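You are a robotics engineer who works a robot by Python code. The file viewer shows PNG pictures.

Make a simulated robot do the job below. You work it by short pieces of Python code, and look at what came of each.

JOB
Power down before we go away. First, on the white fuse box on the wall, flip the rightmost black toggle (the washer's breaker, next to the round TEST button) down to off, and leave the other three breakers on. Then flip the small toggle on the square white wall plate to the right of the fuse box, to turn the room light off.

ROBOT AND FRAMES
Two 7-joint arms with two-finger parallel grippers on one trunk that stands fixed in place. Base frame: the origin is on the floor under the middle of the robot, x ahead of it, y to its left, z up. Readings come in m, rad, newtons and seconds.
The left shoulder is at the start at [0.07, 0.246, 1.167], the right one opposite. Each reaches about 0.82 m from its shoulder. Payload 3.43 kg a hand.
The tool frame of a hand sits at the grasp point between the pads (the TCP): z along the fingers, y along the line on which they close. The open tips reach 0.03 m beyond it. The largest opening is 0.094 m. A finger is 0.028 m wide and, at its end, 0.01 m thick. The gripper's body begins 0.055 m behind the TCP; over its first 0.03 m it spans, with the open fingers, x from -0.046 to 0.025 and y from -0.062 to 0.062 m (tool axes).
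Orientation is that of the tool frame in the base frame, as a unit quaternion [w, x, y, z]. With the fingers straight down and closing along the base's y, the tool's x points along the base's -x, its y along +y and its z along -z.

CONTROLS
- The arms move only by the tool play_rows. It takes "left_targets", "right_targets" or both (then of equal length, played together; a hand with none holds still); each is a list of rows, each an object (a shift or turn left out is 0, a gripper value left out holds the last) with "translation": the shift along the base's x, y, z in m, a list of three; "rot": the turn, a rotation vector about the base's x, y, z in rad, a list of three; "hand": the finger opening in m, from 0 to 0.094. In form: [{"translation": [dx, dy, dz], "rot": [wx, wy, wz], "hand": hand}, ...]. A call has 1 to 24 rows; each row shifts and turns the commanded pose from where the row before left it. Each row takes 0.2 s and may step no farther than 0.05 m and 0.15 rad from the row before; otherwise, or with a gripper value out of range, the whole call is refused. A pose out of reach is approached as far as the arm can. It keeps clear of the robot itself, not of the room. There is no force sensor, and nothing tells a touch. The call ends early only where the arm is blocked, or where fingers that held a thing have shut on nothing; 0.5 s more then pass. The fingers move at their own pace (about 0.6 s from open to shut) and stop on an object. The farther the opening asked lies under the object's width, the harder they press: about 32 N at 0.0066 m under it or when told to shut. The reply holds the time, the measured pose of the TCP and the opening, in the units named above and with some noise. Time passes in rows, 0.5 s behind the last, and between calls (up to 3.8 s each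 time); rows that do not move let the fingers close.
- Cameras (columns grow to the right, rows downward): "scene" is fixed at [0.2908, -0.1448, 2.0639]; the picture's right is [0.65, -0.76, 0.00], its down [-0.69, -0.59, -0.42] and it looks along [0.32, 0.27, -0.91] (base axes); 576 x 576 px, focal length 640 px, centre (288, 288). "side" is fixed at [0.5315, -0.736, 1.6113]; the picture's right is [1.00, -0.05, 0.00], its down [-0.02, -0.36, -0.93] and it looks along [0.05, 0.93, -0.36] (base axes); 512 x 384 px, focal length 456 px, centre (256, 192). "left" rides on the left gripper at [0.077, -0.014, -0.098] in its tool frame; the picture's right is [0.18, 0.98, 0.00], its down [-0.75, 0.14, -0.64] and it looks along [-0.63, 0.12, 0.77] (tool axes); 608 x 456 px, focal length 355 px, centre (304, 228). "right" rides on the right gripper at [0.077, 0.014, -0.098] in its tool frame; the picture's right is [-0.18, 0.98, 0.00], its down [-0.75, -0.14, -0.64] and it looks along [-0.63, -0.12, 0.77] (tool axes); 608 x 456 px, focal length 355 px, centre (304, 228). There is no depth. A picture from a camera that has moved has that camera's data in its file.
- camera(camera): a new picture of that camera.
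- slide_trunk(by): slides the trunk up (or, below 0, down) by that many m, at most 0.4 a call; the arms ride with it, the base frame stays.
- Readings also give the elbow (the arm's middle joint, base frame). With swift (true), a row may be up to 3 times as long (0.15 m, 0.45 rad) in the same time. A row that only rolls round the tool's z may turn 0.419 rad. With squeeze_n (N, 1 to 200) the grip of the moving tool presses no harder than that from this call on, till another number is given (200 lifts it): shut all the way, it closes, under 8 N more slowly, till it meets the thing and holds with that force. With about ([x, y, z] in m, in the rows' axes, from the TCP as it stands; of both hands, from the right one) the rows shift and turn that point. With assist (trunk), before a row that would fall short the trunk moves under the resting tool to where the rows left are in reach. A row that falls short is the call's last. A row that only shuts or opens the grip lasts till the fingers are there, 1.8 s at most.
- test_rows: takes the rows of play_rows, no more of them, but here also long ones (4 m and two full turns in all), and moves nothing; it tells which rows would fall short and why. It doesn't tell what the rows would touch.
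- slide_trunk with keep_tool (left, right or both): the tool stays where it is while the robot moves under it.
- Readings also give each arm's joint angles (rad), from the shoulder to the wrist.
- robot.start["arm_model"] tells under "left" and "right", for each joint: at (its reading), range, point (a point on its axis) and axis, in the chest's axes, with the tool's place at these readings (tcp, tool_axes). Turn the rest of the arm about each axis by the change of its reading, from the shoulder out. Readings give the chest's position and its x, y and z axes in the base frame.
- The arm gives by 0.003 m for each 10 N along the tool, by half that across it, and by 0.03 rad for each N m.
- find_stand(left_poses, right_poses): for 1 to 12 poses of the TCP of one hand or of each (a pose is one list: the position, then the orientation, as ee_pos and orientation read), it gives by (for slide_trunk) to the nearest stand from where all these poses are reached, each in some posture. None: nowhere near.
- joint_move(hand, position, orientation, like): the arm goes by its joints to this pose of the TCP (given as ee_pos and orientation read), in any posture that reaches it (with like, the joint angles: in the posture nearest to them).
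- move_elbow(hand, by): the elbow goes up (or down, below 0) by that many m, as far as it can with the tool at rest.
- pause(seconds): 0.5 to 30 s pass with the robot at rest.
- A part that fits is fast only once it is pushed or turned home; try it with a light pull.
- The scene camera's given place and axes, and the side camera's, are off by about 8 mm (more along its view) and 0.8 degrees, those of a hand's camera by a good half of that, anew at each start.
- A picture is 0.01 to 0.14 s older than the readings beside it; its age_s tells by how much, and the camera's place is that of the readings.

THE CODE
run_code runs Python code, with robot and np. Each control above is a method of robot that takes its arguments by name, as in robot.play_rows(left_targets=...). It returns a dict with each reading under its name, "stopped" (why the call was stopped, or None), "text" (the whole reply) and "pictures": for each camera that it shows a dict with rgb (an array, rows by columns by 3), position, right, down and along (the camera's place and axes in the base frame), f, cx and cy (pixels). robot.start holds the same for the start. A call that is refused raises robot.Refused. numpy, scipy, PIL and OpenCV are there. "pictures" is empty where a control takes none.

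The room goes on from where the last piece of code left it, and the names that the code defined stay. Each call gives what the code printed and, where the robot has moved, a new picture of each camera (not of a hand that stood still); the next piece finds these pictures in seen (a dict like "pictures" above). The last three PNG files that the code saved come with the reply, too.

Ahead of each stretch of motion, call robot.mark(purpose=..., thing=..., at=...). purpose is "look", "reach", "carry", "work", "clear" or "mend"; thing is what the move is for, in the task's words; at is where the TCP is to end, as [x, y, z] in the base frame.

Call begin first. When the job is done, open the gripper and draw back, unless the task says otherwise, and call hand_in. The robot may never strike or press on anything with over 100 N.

Request:
begin()

```text
The code runs in /workdir/runs/start0.
time_s: 0.0
left_ee_pos: [0.4503, 0.1794, 1.428]
left_orientation: [0.0, 0.0, 1.0, 0.0]
left_width: 0.094
left_joint angles: [2.855, 0.073, 0.417, 0.843, 1.667, 2.836, 2.159]
left_elbow: [0.1762, 0.2528, 1.4392]
right_ee_pos: [0.4479, -0.1973, 1.4292]
right_orientation: [0.0, 0.0, 1.0, 0.0]
right_width: 0.0942
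right_joint angles: [2.864, 0.133, 0.464, 0.874, 1.595, 2.84, 2.159]
right_elbow: [0.177, -0.2713, 1.4391]
trunk travel left (down, up): [-0.747, 0.093]
chest position: [0.001, 0.0004, 1.1676]
chest axes: [[1.0, 0.0, -0.0001], [0.0, 1.0, 0.0], [0.0001, 0.0, 1.0]]
at 0 s; pictures: scene, right, left, side
```

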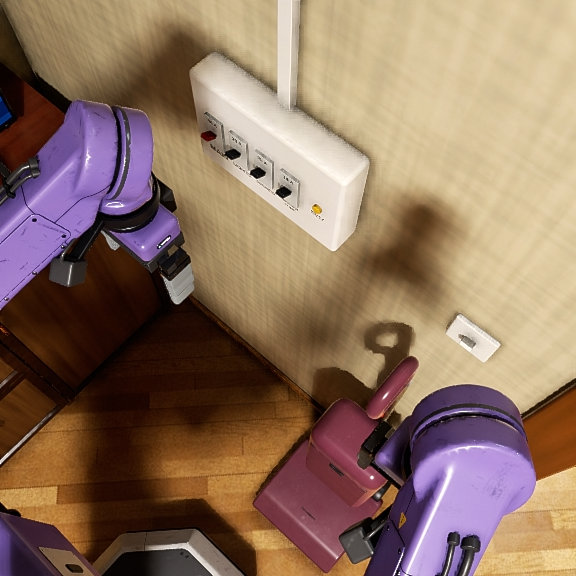

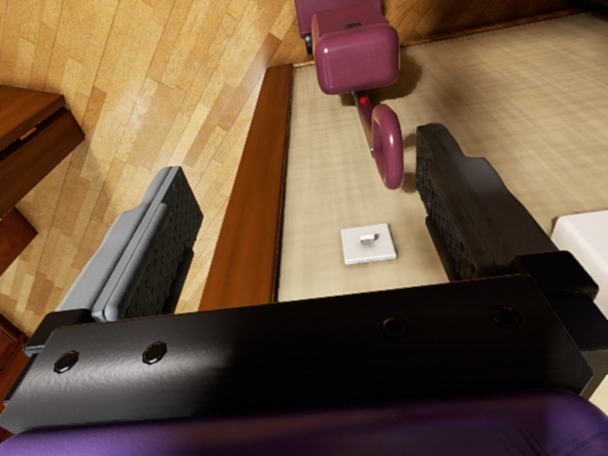

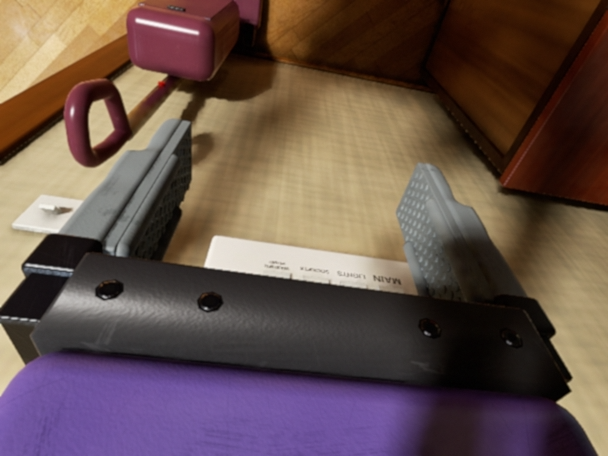

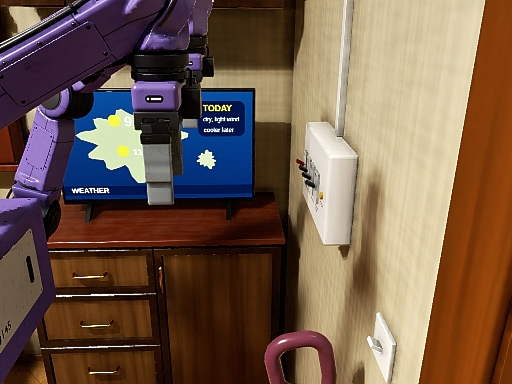

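```python
from PIL import Image
import json
S=robot.start
print(S.keys())
print(S['arm_model'])
for k,p in S['pictures'].items():
    print(k,{a:b for a,b in p.items() if a!='rgb'})
def crop(p,box,s,name):
    im=Image.fromarray(np.array(p['rgb'],dtype=np.uint8)).crop(box)
    im=im.resize((im.width*s,im.height*s),Image.LANCZOS); im.save(name)
P=S['pictures']
crop(P['scene'],(180,90,350,260),6,'a.png')
crop(P['side'],(280,130,370,250),8,'b.png')
crop(P['scene'],(435,300,515,380),10,'c.png')
```

```text
dict_keys(['stopped', 'text', 'time_s', 'left_ee_pos', 'left_orientation', 'left_width', 'left_joint angles', 'left_elbow', 'right_ee_pos', 'right_orientation', 'right_width', 'right_joint angles', 'right_elbow', 'trunk travel left (down, up)', 'chest position', 'chest axes', 'pictures', 'arm_model'])
{'left': {'at': [2.85606, 0.07243, 0.41748, 0.84317, 1.66661, 2.83703, 2.1595], 'range': [[-1.15192, 2.96706], [-0.40143, 2.56563], [-2.56563, 2.56563], [0.03491, 2.51327], [-2.86234, 2.86234], [-2.86234, 2.86234], [-3.00197, 3.00197]], 'point': [[0.0699, 0.1771, 0.0001], [0.0699, 0.2463, 0.0001], [0.0943, 0.2526, 0.0832], [0.1775, 0.2553, 0.2704], [0.257, 0.2377, 0.3459], [0.4498, 0.18, 0.4517], [0.4498, 0.1799, 0.3967]], 'axis': [[0.0, -1.0, 0.0], [-0.9595, 0.0, 0.2816], [-0.2809, -0.0724, -0.957], [0.3703, 0.9117, -0.1777], [-0.848, 0.2538, -0.4653], [-0.7203, 0.4808, 0.5], [-0.0002, 0.0001, 1.0]], 'slides': [False, False, False, False, False, False, False], 'tcp': [0.4499, 0.1799, 0.2617], 'tool_axes': [[-1.0, -0.0001, -0.0002], [-0.0001, 1.0, -0.0001], [0.0002, -0.0001, -1.0]]}, 'right': {'at': [2.86356, 0.13195, 0.46408, 0.87493, 1.59558, 2.84035, 2.15932], 'range': [[-1.15192, 2.96706], [-0.40143, 2.56563], [-2.56563, 2.56563], [0.03491, 2.51327], [-2.86234, 2.86234],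 [-2.86234, 2.86234], [-3.00197, 3.00197]], 'point': [[0.0699, -0.1771, 0.0001], [0.0699, -0.2463, 0.0001], [0.0935, -0.2577, 0.0829], [0.1746, -0.2712, 0.2705], [0.2547, -0.2552, 0.3457], [0.4473, -0.197, 0.4518], [0.4473, -0.1969, 0.3968]], 'axis': [[0.0, -1.0, 0.0], [0.9617, 0.0, -0.2743], [0.2719, -0.1316, 0.9533], [-0.3982, 0.8864, 0.236], [0.8467, 0.2562, 0.4664], [0.7205, 0.4809, -0.4997], [0.0005, 0.0003, -1.0]], 'slides': [False, False, False, False, False, False, False], 'tcp': [0.4474, -0.1969, 0.2618], 'tool_axes': [[-1.0, 0.0, -0.0005], [0.0, 1.0, 0.0003], [0.0005, 0.0003, -1.0]]}}
scene {'position': array([ 0.2908, -0.1448,  2.0639]), 'right': array([ 0.6451, -0.7641,  0.    ]), 'down': array([-0.6949, -0.5867, -0.4158]), 'along': array([ 0.3177,  0.2682, -0.9095]), 'f': 639.6, 'cx': 288.0, 'cy': 288.0, 'age_s': 0.133}
right {'position': array([ 0.3712, -0.1814,  1.5277]), 'right': array([ 0.185 ,  0.9827, -0.    ]), 'down': array([ 0.7536, -0.1417,  0.6419]), 'along': array([ 0.6308, -0.1188, -0.7668]), 'f': 354.6, 'cx': 304.0, 'cy': 228.0, 'age_s': 0.127}
left {'position': array([0.3725, 0.1674, 1.5272]), 'right': array([-1.844e-01,  9.829e-01,  6.000e-04]), 'down': array([0.7536, 0.1409, 0.6419]), 'along': array([ 0.6309,  0.1188, -0.7667]), 'f': 354.6, 'cx': 304.0, 'cy': 228.0, 'age_s': 0.103}
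side {'position': array([ 0.5315, -0.736 ,  1.6113]), 'right': array([ 0.9986, -0.0529,  0.    ]), 'down': array([-0.0193, -0.3643, -0.9311]), 'along': array([ 0.0492,  0.9298, -0.3648]), 'f': 456.5, 'cx': 256.0, 'cy': 192.0, 'age_s': 0.137}
at 0 s; pictures: a.png, b.png, c.png
```

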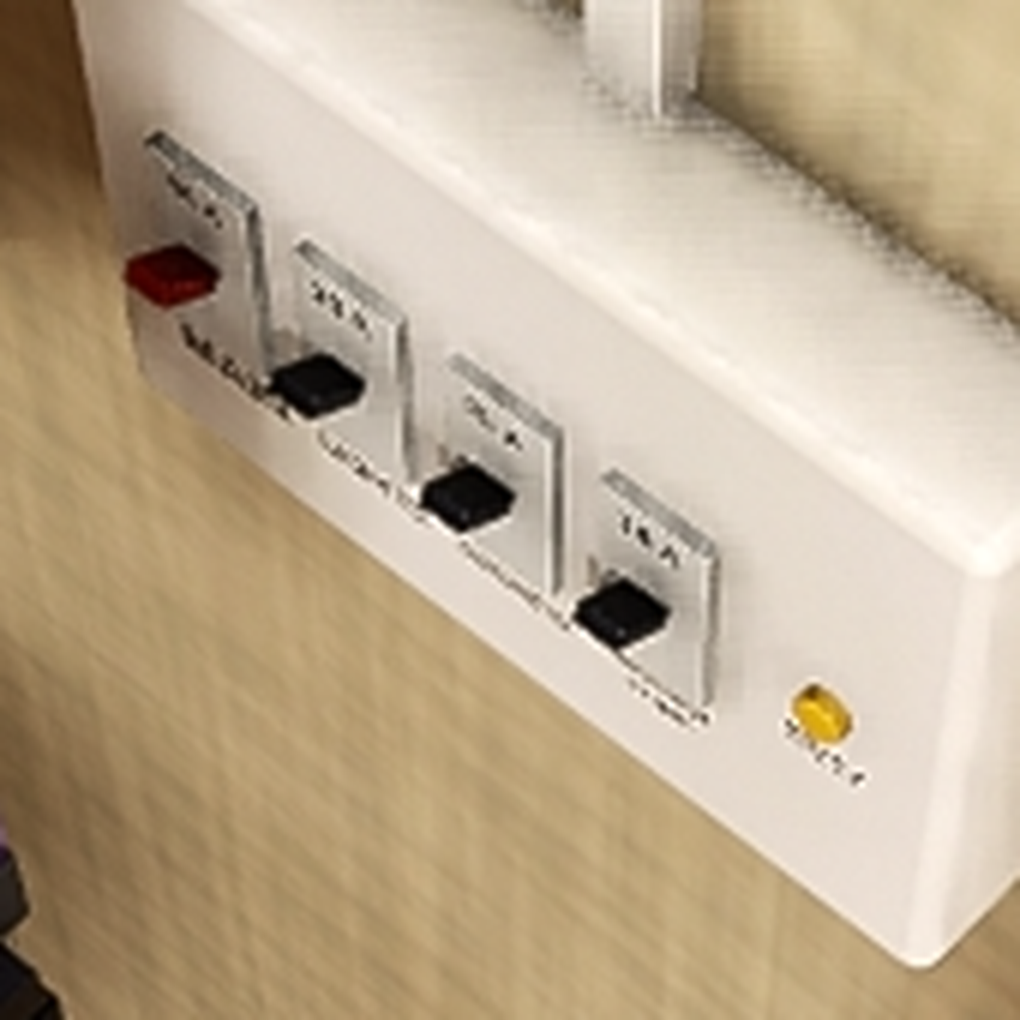

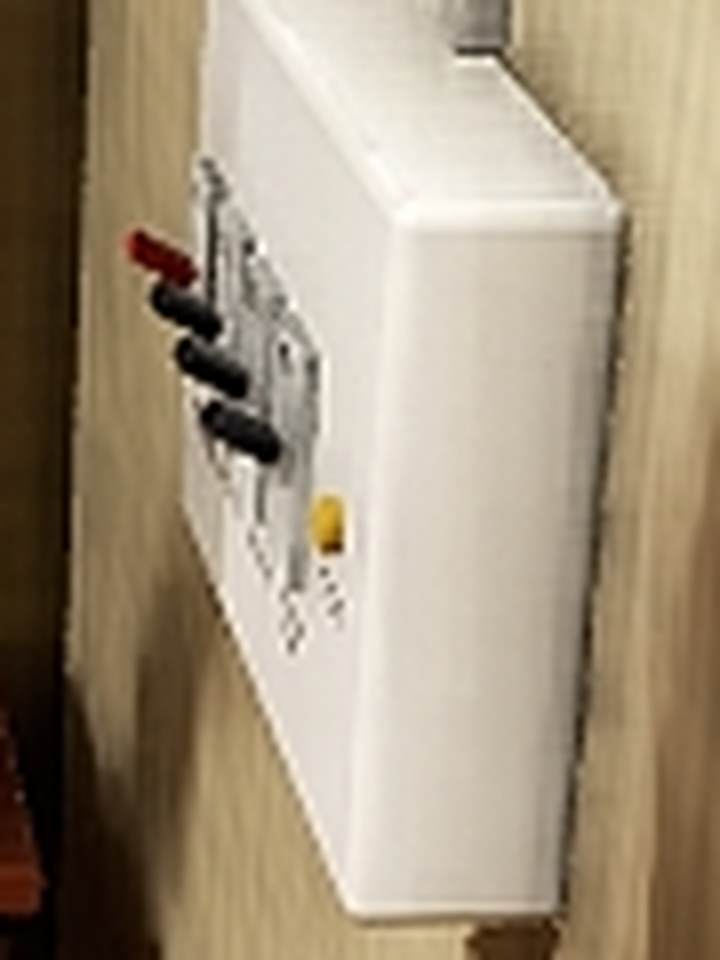

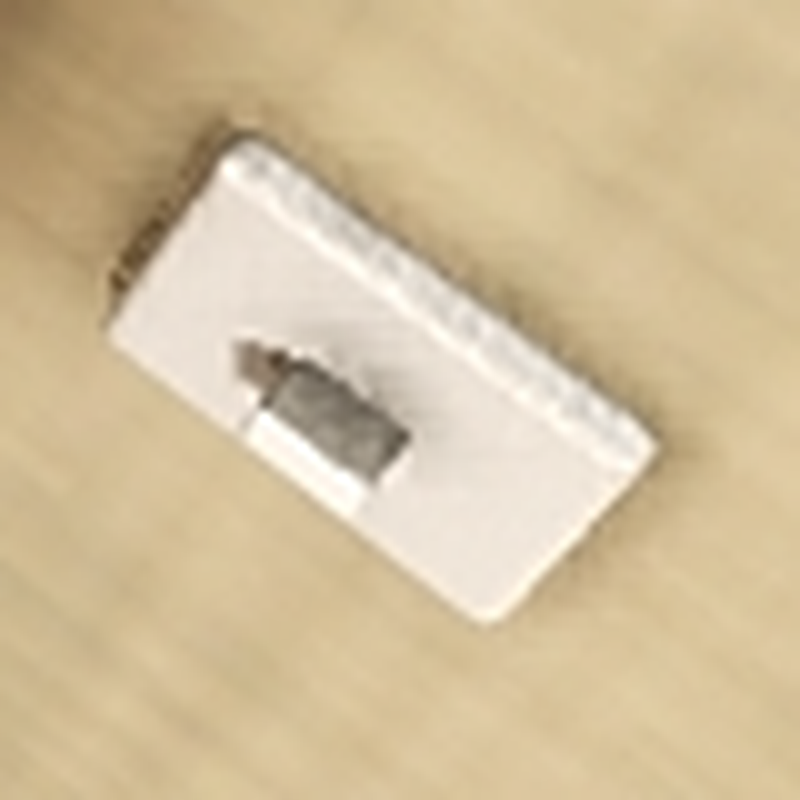

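```python
crop(P['side'],(355,300,410,384),10,'a.png')
crop(P['right'],(330,210,410,275),12,'b.png')
crop(P['left'],(0,180,100,245),10,'c.png')
def ray(p,u,v):
    d=np.array(p['along'])+np.array(p['right'])*(u-p['cx'])/p['f']+np.array(p['down'])*(v-p['cy'])/p['f']
    return np.array(p['position']),d/np.linalg.norm(d)
def tri(*obs):
    A=np.zeros((3,3));b=np.zeros(3);R=[]
    for p,u,v in obs:
        o,d=ray(p,u,v);M=np.eye(3)-np.outer(d,d);A+=M;b+=M@o;R.append((o,M))
    x=np.linalg.solve(A,b)
    return x.round(4),[round(float(np.linalg.norm(M@(x-o))),4) for o,M in R]
def proj(p,x):
    d=np.array(x)-p['position'];z=d@p['along']
    return np.array([p['cx']+p['f']*(d@p['right'])/z,p['cy']+p['f']*(d@p['down'])/z])
sc=lambda u,v:(P['scene'],180+u/6,90+v/6)
sd=lambda u,v:(P['side'],280+u/8,130+v/8)
print('test',tri(sc(818,716),sd(322,523)))
print('tip4',tri(sc(600,622),sd(212,415)))
print('tip3',tri(sc(445,508),sd(184,352)))
print('tip2',tri(sc(295,395),sd(160,297)))
print('tip1',tri(sc(148,283),sd(137,245)))
print('box corner top',tri(sc(985,560),sd(402,215)))
print('box corner bot',tri(sc(920,962),sd(355,912)))
```

```text
test (array([0.7072, 0.1464, 1.2516]), [0.007, 0.007])
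tip4 (array([0.6869, 0.2005, 1.2628]), [0.0061, 0.0061])
tip3 (array([0.6869, 0.2516, 1.2635]), [0.006, 0.006])
tip2 (array([0.6878, 0.3036, 1.2632]), [0.0055, 0.0055])
tip1 (array([0.6885, 0.3559, 1.2634]), [0.005, 0.005])
box corner top (array([0.715 , 0.1093, 1.3468]), [0.0072, 0.0072])
box corner bot (array([0.7142, 0.1116, 1.1548]), [0.0073, 0.0073])
at 0 s; pictures: a.png, b.png, c.png
```

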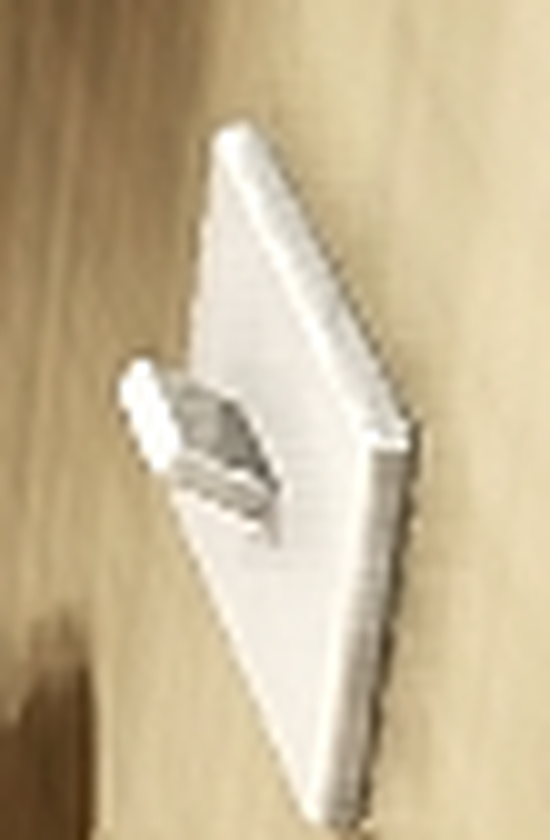

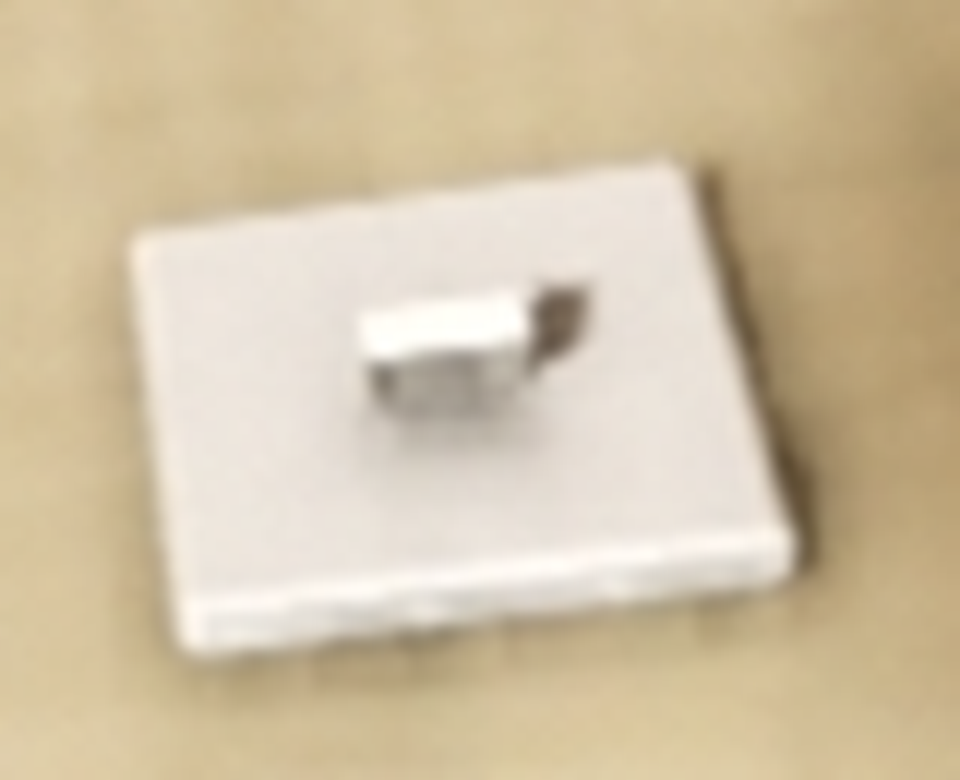

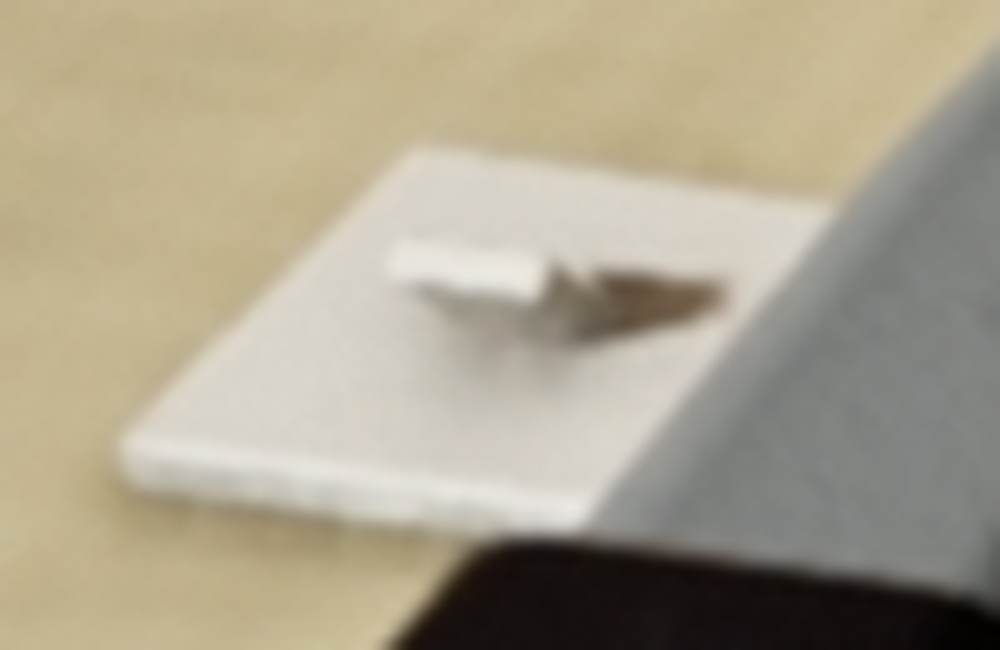

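```python
from scipy.spatial.transform import Rotation as Ro
from scipy.optimize import least_squares
s2=lambda u,v:('scene',P['scene'],435+u/10,300+v/10)
d2=lambda u,v:('side',P['side'],355+u/10,300+v/10)
r2=lambda u,v:('right',P['right'],330+u/12,210+v/12)
l2=lambda u,v:('left',P['left'],u/10,180+v/10)
s1=lambda u,v:('scene',)+sc(u,v)
d1=lambda u,v:('side',)+sd(u,v)
OBS={'ltip':[s2(303,466),d2(148,415),r2(443,322),l2(465,272)],
'pTL':[s2(220,175),d2(215,140),r2(790,530)],
'pTR':[s2(632,480),d2(370,442),r2(178,610),l2(122,440)],
'pBR':[s2(490,630),d2(310,824),r2(130,238),l2(413,146)],
'pBL':[s2(103,332),r2(682,158)],
'test':[s1(818,716),d1(322,523)],
'tip4':[s1(600,622),d1(212,415)],
'tip3':[s1(445,508),d1(184,352)],
'tip2':[s1(295,395),d1(160,297)],
'tip1':[s1(148,283),d1(137,245)],
'bTR':[s1(985,560),d1(402,215)],
'bBR':[s1(920,962),d1(355,912),('left',P['left'],214,237)],
}
def camfix(p,e):
    Rm=np.stack([p['right'],p['down'],p['along']],1)
    R2=Rm@Ro.from_rotvec(e[3:]).as_matrix()
    q=dict(p);q['position']=p['position']+Rm@e[:3];q['right'],q['down'],q['along']=R2.T
    return q
cams=['scene','side','left','right']
def bundle(OBS,sig=0.6):
    names=list(OBS)
    X0=np.array([tri(*[o[1:] for o in OBS[n]])[0] for n in names])
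    def res(z):
        E=z[:24].reshape(4,6);X=z[24:].reshape(-1,3);r=[]
        for i,c in enumerate(cams):
            k=1 if i<2 else .55
            r+=list(E[i,:3]/(np.array([.005,.005,.008])*k))+list(E[i,3:]/(.008*k))
        for n,x in zip(names,X):
            for c,p,u,v in OBS[n]:
                r+=list((proj(camfix(p,E[cams.index(c)]),x)-[u,v])/sig)
        return np.array(r)
    s=least_squares(res,np.r_[np.zeros(24),X0.ravel()])
    C=np.linalg.inv(s.jac.T@s.jac);sdv=np.sqrt(np.diag(C))[24:].reshape(-1,3)
    E=s.x[:24].reshape(4,6);X=dict(zip(names,s.x[24:].reshape(-1,3)))
    print('cost',s.cost);print(E.round(4))
    for n,d in zip(names,sdv):print(n,X[n].round(4),d.round(4),[ (proj(camfix(p,E[cams.index(c)]),X[n])-[u,v]).round(1).tolist() for c,p,u,v in OBS[n]])
    return E,X
E,X=bundle(OBS)
crop(P['left'],(190,220,430,310),5,'a.png')
crop(P['right'],(530,190,608,290),8,'b.png')
crop(P['side'],(0,0,512,384),2,'c.png')
```

```text
cost 9.365019398055296
[[ 0.0053 -0.0026  0.003   0.0023  0.0111 -0.0173]
 [-0.0022  0.0037 -0.0014 -0.0022  0.0031  0.0032]
 [ 0.0002  0.0012 -0.0056 -0.001  -0.0033  0.0006]
 [ 0.001  -0.0014  0.0018  0.0024  0.0016 -0.0002]]
ltip [ 0.7465 -0.1505  1.1115] [0.0047 0.0028 0.0053] [[0.3, 0.1], [0.0, -0.1], [0.1, 0.2], [0.1, -0.4]]
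pTL [ 0.7667 -0.1123  1.136 ] [0.0049 0.0028 0.0053] [[-0.1, -0.4], [-0.1, -0.1], [-0.4, -0.2]]
pTR [ 0.7665 -0.1894  1.1366] [0.0047 0.0029 0.0051] [[0.1, -0.3], [-0.4, 0.4], [0.2, -0.0], [-0.1, 0.2]]
pBR [ 0.7659 -0.1894  1.0625] [0.0049 0.003  0.0058] [[-0.2, -0.0], [0.2, 0.0], [0.2, -0.1], [-0.2, 0.0]]
pBL [ 0.7686 -0.1115  1.0592] [0.0061 0.0029 0.0079] [[0.0, 0.0], [0.0, -0.0]]
test [0.7133 0.139  1.251 ] [0.0053 0.0033 0.0058] [[-0.0, 0.0], [0.0, -0.0]]
tip4 [0.6928 0.1926 1.262 ] [0.0054 0.0037 0.006 ] [[-0.1, 0.1], [0.2, -0.1]]
tip3 [0.6925 0.2436 1.2623] [0.0056 0.0042 0.0064] [[-0.0, 0.0], [0.0, -0.0]]
tip2 [0.6932 0.2954 1.2617] [0.0059 0.0048 0.0067] [[0.0, -0.0], [-0.0, 0.0]]
tip1 [0.6937 0.3475 1.2616] [0.0062 0.0055 0.0071] [[-0.0, 0.0], [0.0, -0.0]]
bTR [0.721  0.1038 1.3455] [0.0052 0.003  0.0051] [[0.1, -0.1], [-0.2, 0.1]]
bBR [0.7202 0.1021 1.1562] [0.0052 0.0028 0.0059] [[0.0, 0.6], [0.2, -0.2], [0.2, 0.3]]
at 0 s; pictures: a.png, b.png, c.png
```

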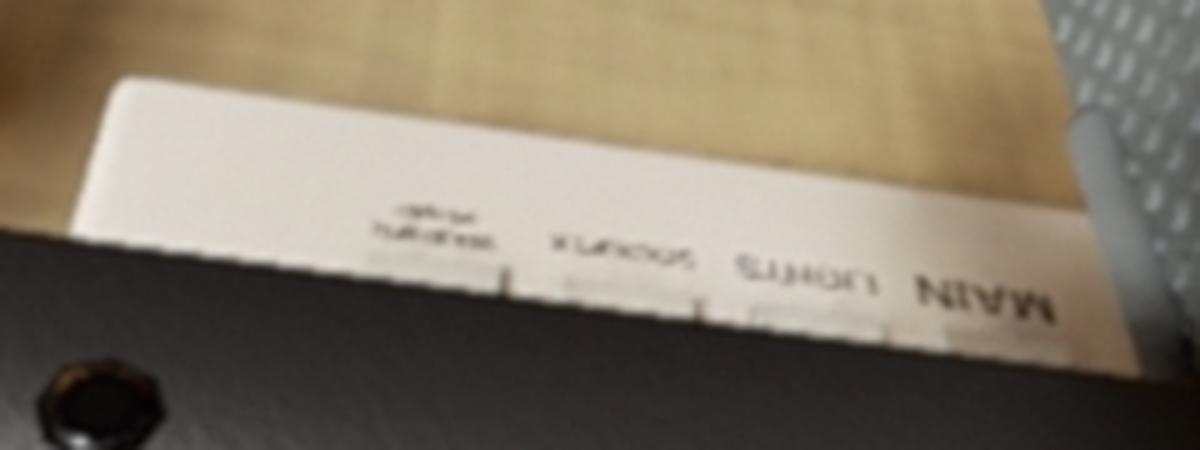

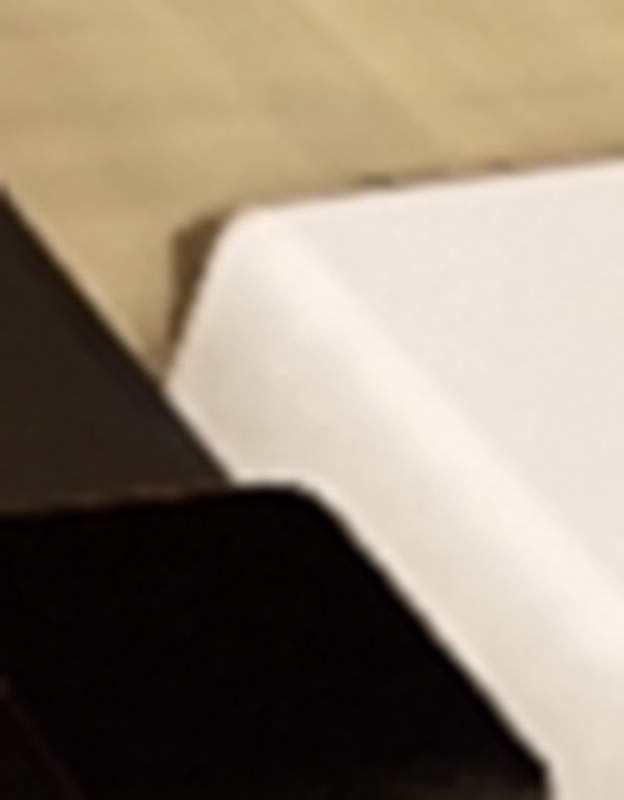

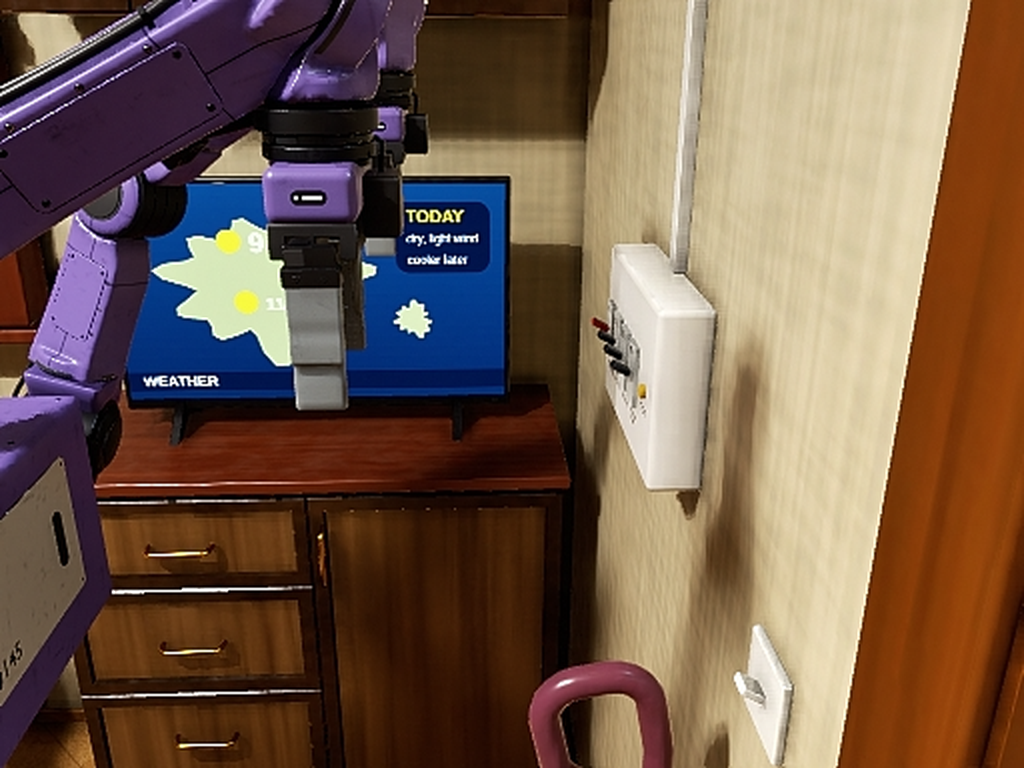

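```python
PC={c:camfix(P[c],E[i]) for i,c in enumerate(cams)}
print('handle top',tri((PC['side'],300,338),(PC['scene'],396,383),(PC['right'],394,150),(PC['left'],76,120)))
print('handle wall end',tri((PC['side'],322,345),(PC['scene'],411,364),(PC['right'],393,180),(PC['left'],84,156)))
print('handle near end',tri((PC['side'],277,347),(PC['scene'],378,406),(PC['right'],386,113),(PC['left'],80,92)))
def onplane(p,u,v,ax,val):
    o,d=ray(p,u,v);return o+d*(val-o[ax])/d[ax]
print('tog root',onplane(PC['side'],280+275/8,130+445/8,1,0.184),'tip',onplane(PC['side'],280+215/8,130+422/8,1,0.184))
print('module TR',tri((PC['scene'],180+708/6,90+560/6),(PC['side'],280+308/8,130+362/8)))
print('module BR',tri((PC['scene'],180+702/6,90+708/6),(PC['side'],280+293/8,130+592/8)))
def Rq(q): return Ro.from_quat([q[1],q[2],q[3],q[0]])
def qR(R): q=R.as_quat(); return [q[3],q[0],q[1],q[2]]
Rdown=Rq([0,0,1,0]); Rf=Ro.from_rotvec([0,-np.pi/2,0])*Rdown
print(Rf.as_matrix().round(3))
def path_rows(p0,R0,p1,R1,n,hand=None,ctrl=None):
    p0=np.array(p0,float);p1=np.array(p1,float);c=(p0+p1)/2 if ctrl is None else np.array(ctrl,float)
    t=np.linspace(0,1,n+1); s=0.5*t+0.5*(3*t**2-2*t**3)
    pts=[(1-a)**2*p0+2*a*(1-a)*c+a*a*p1 for a in s]; w=(R1*R0.inv()).as_rotvec()
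    rows=[]
    for i in range(n):
        r={'translation':(pts[i+1]-pts[i]).tolist(),'rot':(w*(s[i+1]-s[i])).tolist()}
        if hand is not None:r['hand']=hand
        rows.append(r)
    return rows
rowsL=path_rows(S['left_ee_pos'],Rdown,[0.63,0.193,1.292],Rf,14,0.0)
print(robot.test_rows(left_targets=rowsL+[{'translation':[0.045,0,0]},{'translation':[0,0,-0.035]}])['text'])
rowsR=path_rows(S['right_ee_pos'],Rdown,[0.68,-0.15,1.14],Rf,14,0.0)
print(robot.test_rows(right_targets=rowsR+[{'translation':[0.045,0,0]},{'translation':[0,0,-0.035]}])['text'])
crop(P['scene'],(0,80,288,368),4,'a.png');crop(P['scene'],(288,288,576,576),4,'b.png')
```

```text
handle top (array([ 0.6316, -0.0999,  1.0745]), [0.0116, 0.0076, 0.0064, 0.0126])
handle wall end (array([ 0.6796, -0.1019,  1.0678]), [0.0009, 0.0039, 0.0017, 0.0034])
handle near end (array([ 0.5915, -0.0998,  1.0541]), [0.013, 0.0055, 0.0133, 0.0048])
tog root [0.7085126  0.184      1.25591245] tip [0.69175671 0.184      1.26298242]
module TR (array([0.7143, 0.1762, 1.2822]), [0.0006, 0.0006])
module BR (array([0.7136, 0.1753, 1.2159]), [0.0002, 0.0002])
[[-0.  0.  1.]
 [ 0.  1.  0.]
 [-1.  0. -0.]]
left hand would fall short: row 5, 6, 7, 8, 9, 10, 11, 12, 13, 14 (row 5: joint 1, 7 at its end (1 is at the shoulder); short by 0.015 m and 0.105 rad; another posture of the arm reaches the last pose; with assist the robot looks for a place from which the rows are in reach)
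right hand would fall short: row 4, 5, 6, 7, 8, 9, 10, 11, 12, 13, 14 (row 4: joint 1, 7 at its end (1 is at the shoulder); short by 0.009 m and 0.035 rad; another posture of the arm reaches the last pose; with assist the robot looks for a place from which the rows are in reach)
at 0 s; pictures: scene, side, a.png, b.png
```

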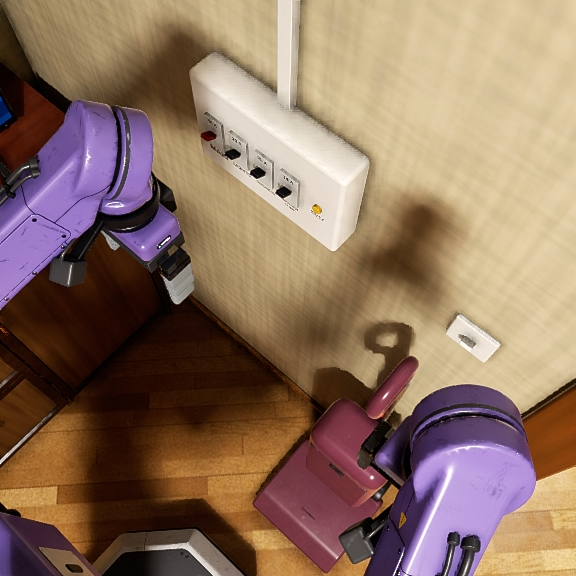

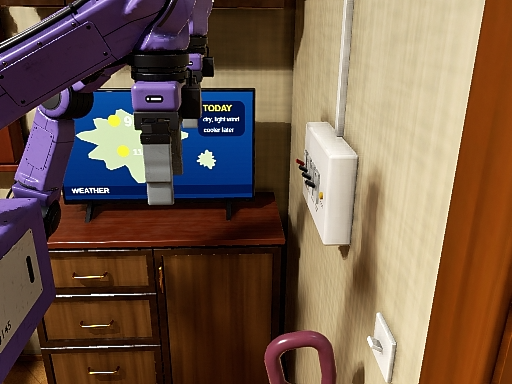

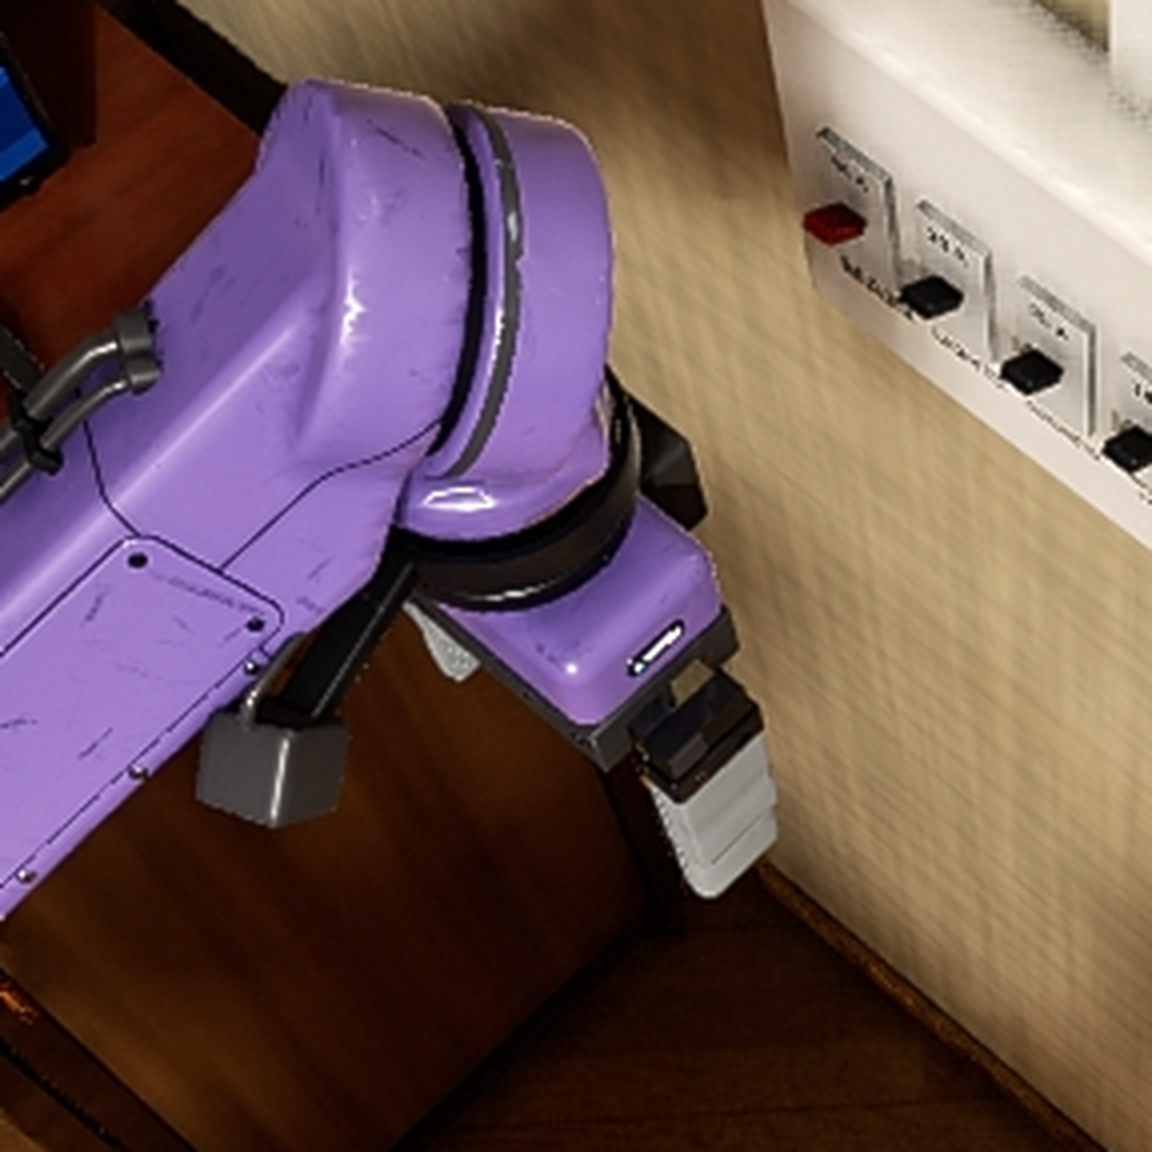

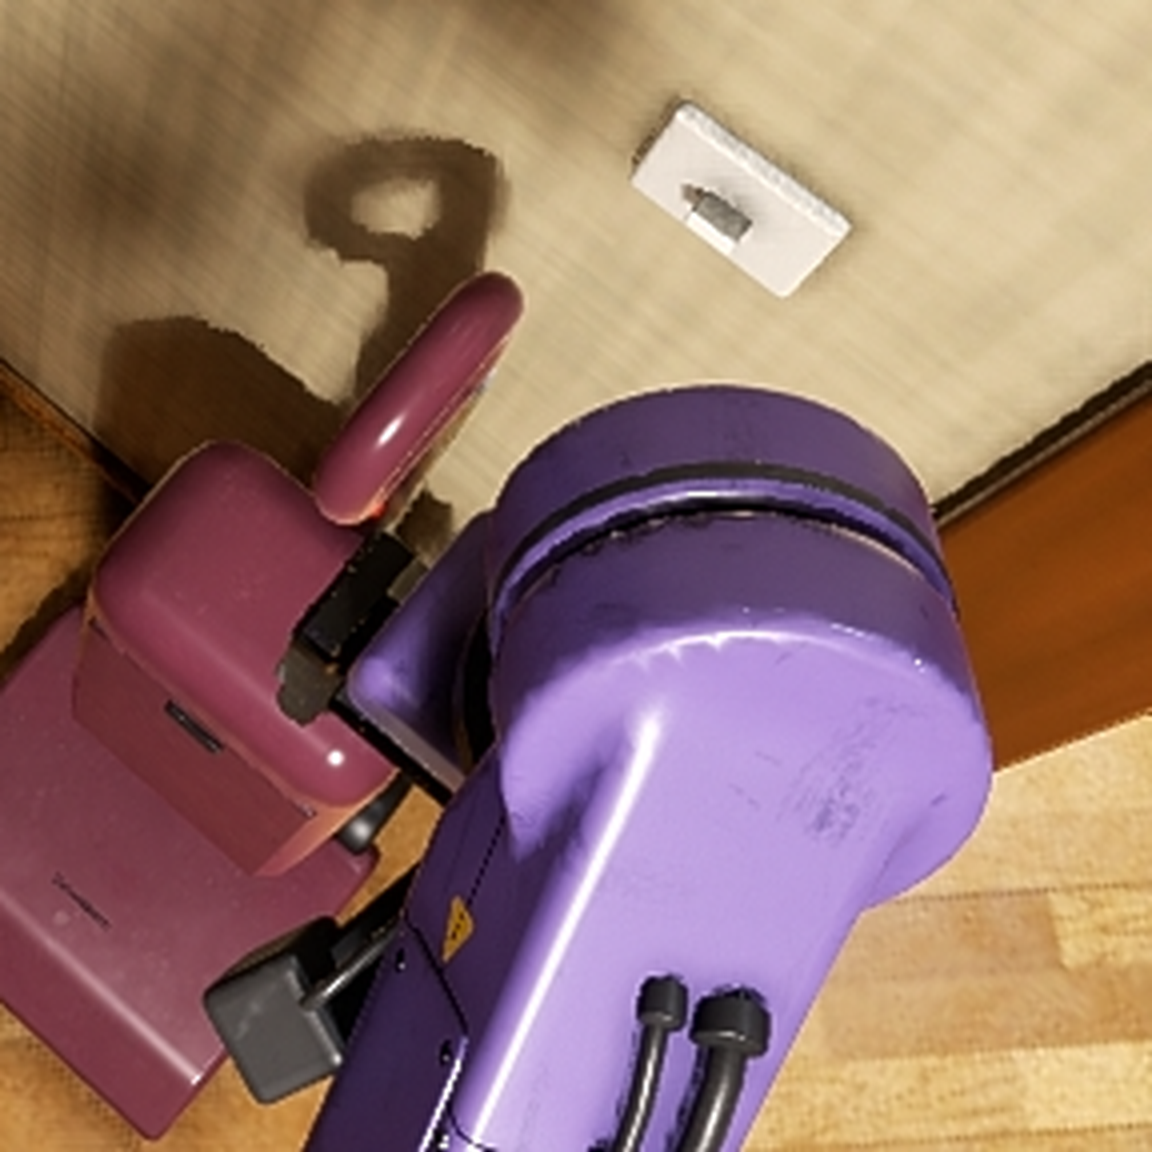

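```python
def Rtool(pitch,yaw,roll):
    return Ro.from_euler('z',yaw,degrees=True)*Ro.from_euler('y',pitch,degrees=True)*Rf*Ro.from_euler('z',roll,degrees=True)
for pitch in (0,15,30):
  for roll in (-179,-90,0,90,179):
    R=Rtool(pitch,0,roll)
    rows=path_rows(S['left_ee_pos'],Rdown,[0.63,0.193,1.292],R,18,0.0)
    print('L',pitch,roll,R.as_matrix()[:,0].round(2),robot.test_rows(left_targets=rows+[{'translation':[0.045,0,0]},{'translation':[0,0,-0.035]}])['text'][:200])
for pitch,yaw in ((0,20),(15,20),(25,0),(25,20)):
  for roll in (-179,-90,0,90,179):
    R=Rtool(pitch,yaw,roll)
    rows=path_rows(S['right_ee_pos'],Rdown,[0.68,-0.17,1.15],R,18,0.0)
    print('R',pitch,yaw,roll,R.as_matrix()[:,0].round(2),robot.test_rows(right_targets=rows+[{'translation':[0.045,0,0]},{'translation':[0,0,-0.035]}])['text'][:200])
```

```text
L 0 -179 [ 0.   -0.02  1.  ] left hand would fall short: row 6, 7, 8, 9, 10, 11, 12, 13, 14, 15, 16, 17, 18, 19, 20 (row 6: joint 1, 5, 7 at its end (1 is at the shoulder); short by 0.015 m and 0.209 rad; another posture of the a
L 0 -90 [ 0. -1. -0.] left hand would fall short: row 5, 6, 7, 8, 9, 10, 11, 12, 13, 14, 15, 16, 17, 18 (row 5: joint 1, 7 at its end (1 is at the shoulder); short by 0.012 m and 0.122 rad; another posture of the arm reach
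L 0 0 [-0.  0. -1.] left hand would fall short: row 6, 7, 8, 9, 10, 11, 12, 13, 14, 15, 16, 17, 18 (row 6: joint 1, 7 at its end (1 is at the shoulder); short by 0.01 m and 0.07 rad; another posture of the arm reaches th
L 0 90 [ 0.  1. -0.] every row is in reach
L 0 179 [0.   0.02 1.  ] every row is in reach
L 15 -179 [ 0.26 -0.02  0.97] left hand would fall short: row 6, 7, 8, 9, 10, 11, 12, 13, 14, 15, 16, 17, 18, 19, 20 (row 6: joint 1, 5, 7 at its end (1 is at the shoulder); short by 0.015 m and 0.209 rad; another posture of the a
L 15 -90 [-0. -1. -0.] left hand would fall short: row 5, 6, 7, 8, 9, 10, 11, 12, 13, 14, 15, 16, 17, 18 (row 5: joint 1, 7 at its end (1 is at the shoulder); short by 0.008 m and 0.07 rad; another posture of the arm reache
L 15 0 [-0.26  0.   -0.97] left hand would fall short: row 7, 8, 9, 10, 11, 12, 13, 14, 15, 16, 17, 18 (row 7: joint 1, 7 at its end (1 is at the shoulder); short by 0.012 m and 0.07 rad; another posture of the arm reaches the 
L 15 90 [-0.  1. -0.] every row is in reach
L 15 179 [0.26 0.02 0.97] every row is in reach
L 30 -179 [ 0.5  -0.02  0.87] left hand would fall short: row 6, 7, 8, 9, 10, 11, 12, 13, 14, 15, 16, 17, 18, 19, 20 (row 6: joint 5, 7 at its end (1 is at the shoulder); short by 0.012 m and 0.175 rad; another posture of the arm 
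L 30 -90 [-0. -1. -0.] left hand would fall short: row 6, 7, 8, 9, 10, 11, 12, 13, 14, 15, 16, 17, 18, 20 (row 6: joint 1, 7 at its end (1 is at the shoulder); short by 0.014 m and 0.122 rad; another posture of the arm reac
L 30 0 [-0.5   0.   -0.87] left hand would fall short: row 8, 9, 10, 11, 12, 13, 14, 15, 16, 17, 18 (row 8: joint 1, 7 at its end (1 is at the shoulder); short by 0.005 m and 0.017 rad; another posture of the arm reaches the la
L 30 90 [-0.  1. -0.] every row is in reach
L 30 179 [0.5  0.02 0.87] every row is in reach
R 0 20 -179 [ 0.01 -0.02  1.  ] right hand would fall short: row 6, 7, 8, 9, 10, 11, 12, 13, 14, 15, 16, 17, 18, 19, 20 (row 6: joint 5, 7 at its end (1 is at the shoulder); short by 0.015 m and 0.122 rad; another posture of the arm
R 0 20 -90 [ 0.34 -0.94 -0.  ] every row is in reach
R 0 20 0 [-0. -0. -1.] right hand would fall short: row 6, 7, 8, 9, 10, 11, 12, 13, 14, 15, 16, 17, 18 (row 6: joint 1, 7 at its end (1 is at the shoulder); short by 0.017 m and 0.087 rad; another posture of the arm reaches
R 0 20 90 [-0.34  0.94 -0.  ] right hand would fall short: row 5, 6, 7, 8, 9, 10, 11, 12, 13, 14, 15, 16, 17, 18 (row 5: joint 1, 7 at its end (1 is at the shoulder); short by 0.011 m and 0.07 rad; another posture of the arm reach
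R 0 20 179 [-0.01  0.02  1.  ] right hand would fall short: row 6, 7, 8, 9, 10, 11, 12, 13, 14, 15, 16, 17, 18, 19, 20 (row 6: joint 5, 7 at its end (1 is at the shoulder); short by 0.015 m and 0.122 rad; another posture of the arm
R 15 20 -179 [0.25 0.07 0.97] right hand would fall short: row 6, 7, 8, 9, 10, 11, 12, 13, 14, 15, 16, 17, 18, 19, 20 (row 6: joint 5, 7 at its end (1 is at the shoulder); short by 0.015 m and 0.122 rad; another posture of the arm
R 15 20 -90 [ 0.34 -0.94 -0.  ] every row is in reach
R 15 20 0 [-0.24 -0.09 -0.97] right hand would fall short: row 7, 8, 9, 10, 11, 12, 13 (row 7: joint 1, 7 at its end (1 is at the shoulder); short by 0.013 m and 0.052 rad; another posture of the arm reaches the last pose; with as
R 15 20 90 [-0.34  0.94  0.  ] right hand would fall short: row 5, 6, 7, 8, 9, 10, 11, 12, 13, 14, 15, 16, 17, 18 (row 5: joint 1, 7 at its end (1 is at the shoulder); short by 0.004 m and 0.017 rad; another posture of the arm reac
R 15 20 179 [0.24 0.1  0.97] right hand would fall short: row 6, 7, 8, 9, 10, 11, 12, 13, 14, 15, 16, 17, 18, 19, 20 (row 6: joint 5, 7 at its end (1 is at the shoulder); short by 0.015 m and 0.122 rad; another posture of the arm
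R 25 0 -179 [ 0.42 -0.02  0.91] every row is in reach
R 25 0 -90 [-0. -1. -0.] every row is in reach
R 25 0 0 [-0.42  0.   -0.91] right hand would fall short: row 7, 8, 9, 10, 11, 12, 13, 14, 15, 17 (row 7: joint 1, 7 at its end (1 is at the shoulder); short by 0.018 m and 0.052 rad; another posture of the arm reaches the last p
R 25 0 90 [-0.  1. -0.] right hand would fall short: row 5, 6, 7, 8, 9, 10, 11, 12, 13, 14, 15, 16, 17, 18, 20 (row 5: joint 1, 7 at its end (1 is at the shoulder); short by 0.015 m and 0.07 rad; another posture of the arm r
R 25 0 179 [0.42 0.02 0.91] right hand would fall short: row 5, 6, 7, 8, 9, 10, 11, 12, 13, 14, 15, 16, 17, 18, 19, 20 (row 5: joint 1, 5, 7 at its end (1 is at the shoulder); short by 0.004 m and 0.035 rad; another posture of t
R 25 20 -179 [0.4  0.13 0.91] right hand would fall short: row 6, 7, 8, 9, 10, 11, 12, 13, 14, 15, 16, 17, 18, 19, 20 (row 6: joint 5, 7 at its end (1 is at the shoulder); short by 0.014 m and 0.105 rad; another posture of the arm
R 25 20 -90 [ 0.34 -0.94 -0.  ] every row is in reach
R 25 20 0 [-0.4  -0.14 -0.91] right hand would fall short: row 9 (row 9: joint 1, 7 at its end (1 is at the shoulder); short by 0.016 m and 0.052 rad; another posture of the arm reaches the last pose; with assist the robot looks f
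R 25 20 90 [-0.34  0.94 -0.  ] right hand would fall short: row 6, 7, 8, 9, 10, 11, 12, 13, 14, 15, 16, 17, 18, 20 (row 6: joint 1, 7 at its end (1 is at the shoulder); short by 0.017 m and 0.087 rad; another posture of the arm rea
R 25 20 179 [0.39 0.16 0.91] right hand would fall short: row 6, 7, 8, 9, 10, 11, 12, 13, 14, 15, 16, 17, 18, 19, 20 (row 6: joint 5, 7 at its end (1 is at the shoulder); short by 0.014 m and 0.105 rad; another posture of the arm
at 0 s; pictures: scene, side
```

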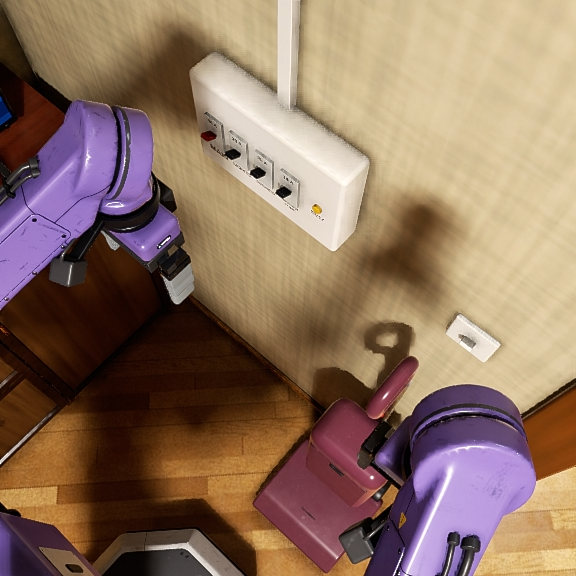

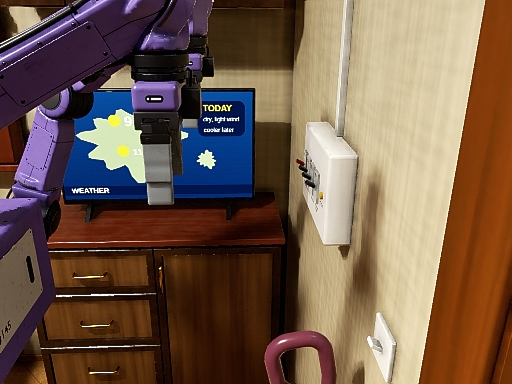

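```python
RL=Rtool(10,0,90)
pL=[0.638,0.192,1.297]
rows=path_rows(S['left_ee_pos'],Rq(S['left_orientation']),pL,RL,18,0.0)
print(max(np.linalg.norm(r['rot']) for r in rows))
t=robot.test_rows(left_targets=rows+[{'translation':[0.04,0,0]},{'translation':[0,0,-0.04]},{'translation':[-0.08,0,0]}])['text'];print(t)
if t.startswith('every'):
    robot.mark(purpose='reach',thing="the washer's breaker (rightmost black toggle)",at=pL)
    r=robot.play_rows(left_targets=rows);print(r['text'])
```

```text
0.13831978801176578
every row is in reach
time_s: 4.2
left_ee_pos: [0.6373, 0.1937, 1.2978]
left_orientation: [0.455, 0.541, 0.542, 0.454]
left_width: 0.0
left_joint angles: [2.492, 0.787, 0.963, 1.88, 0.513, 1.028, 2.798]
left_elbow: [0.2173, 0.4341, 1.3314]
right_ee_pos: [0.4483, -0.1968, 1.4291]
right_orientation: [0.0, 0.0, 1.0, 0.0]
right_width: 0.0942
right_joint angles: [2.862, 0.131, 0.463, 0.873, 1.595, 2.843, 2.155]
right_elbow: [0.177, -0.2713, 1.4391]
left joints allow a turn about the tool's z of: [6.283, -1.222]
trunk travel left (down, up): [-0.747, 0.093]
chest position: [0.0012, 0.0008, 1.1674]
chest axes: [[1.0, 0.0, -0.0003], [0.0, 1.0, -0.0004], [0.0003, 0.0004, 1.0]]
at 4 s; pictures: scene, left, side
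```

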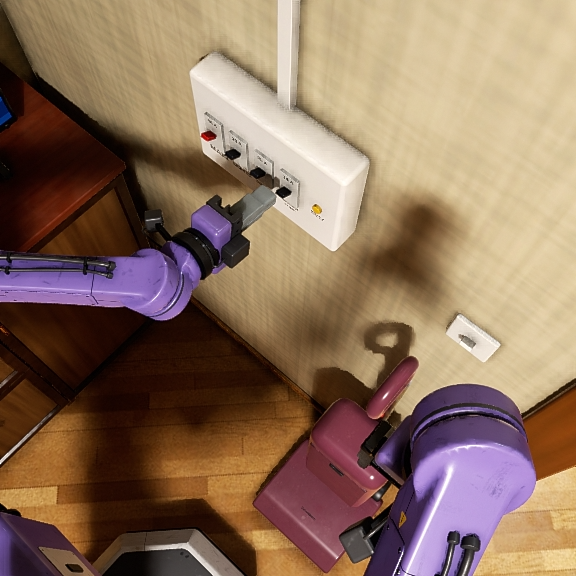

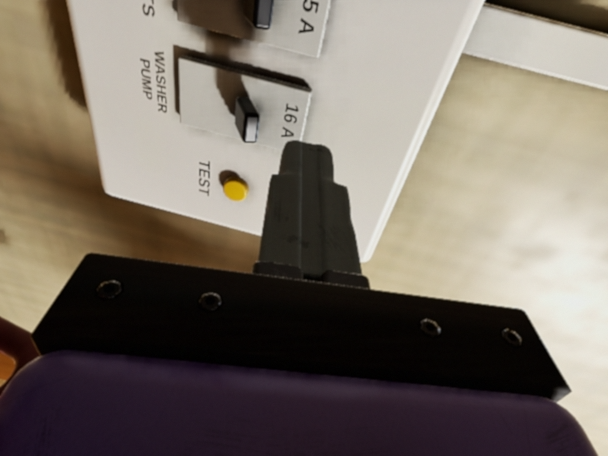

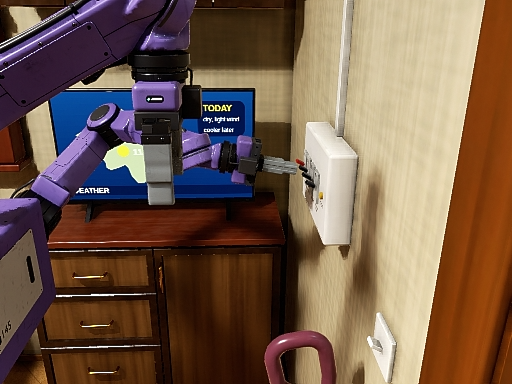

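```python
P1=dict(seen); r1=r
crop(P1['left'],(160,30,350,220),6,'a.png')
crop(P1['side'],(255,135,335,215),12,'b.png')
crop(P1['scene'],(225,150,305,230),12,'c.png')
for n in ['tip4','tip3','test','bTR','bBR']: print(n,proj(camfix(P1['left'],E[2]),X[n]))
```

```text
tip4 [255.17436207 136.42265655]
tip3 [267.7053495   21.75072418]
test [239.63951994 196.16951616]
bTR [367.47358151 263.41765984]
bBR [113.10556556 199.69860296]
at 4 s; pictures: a.png, b.png, c.png
```

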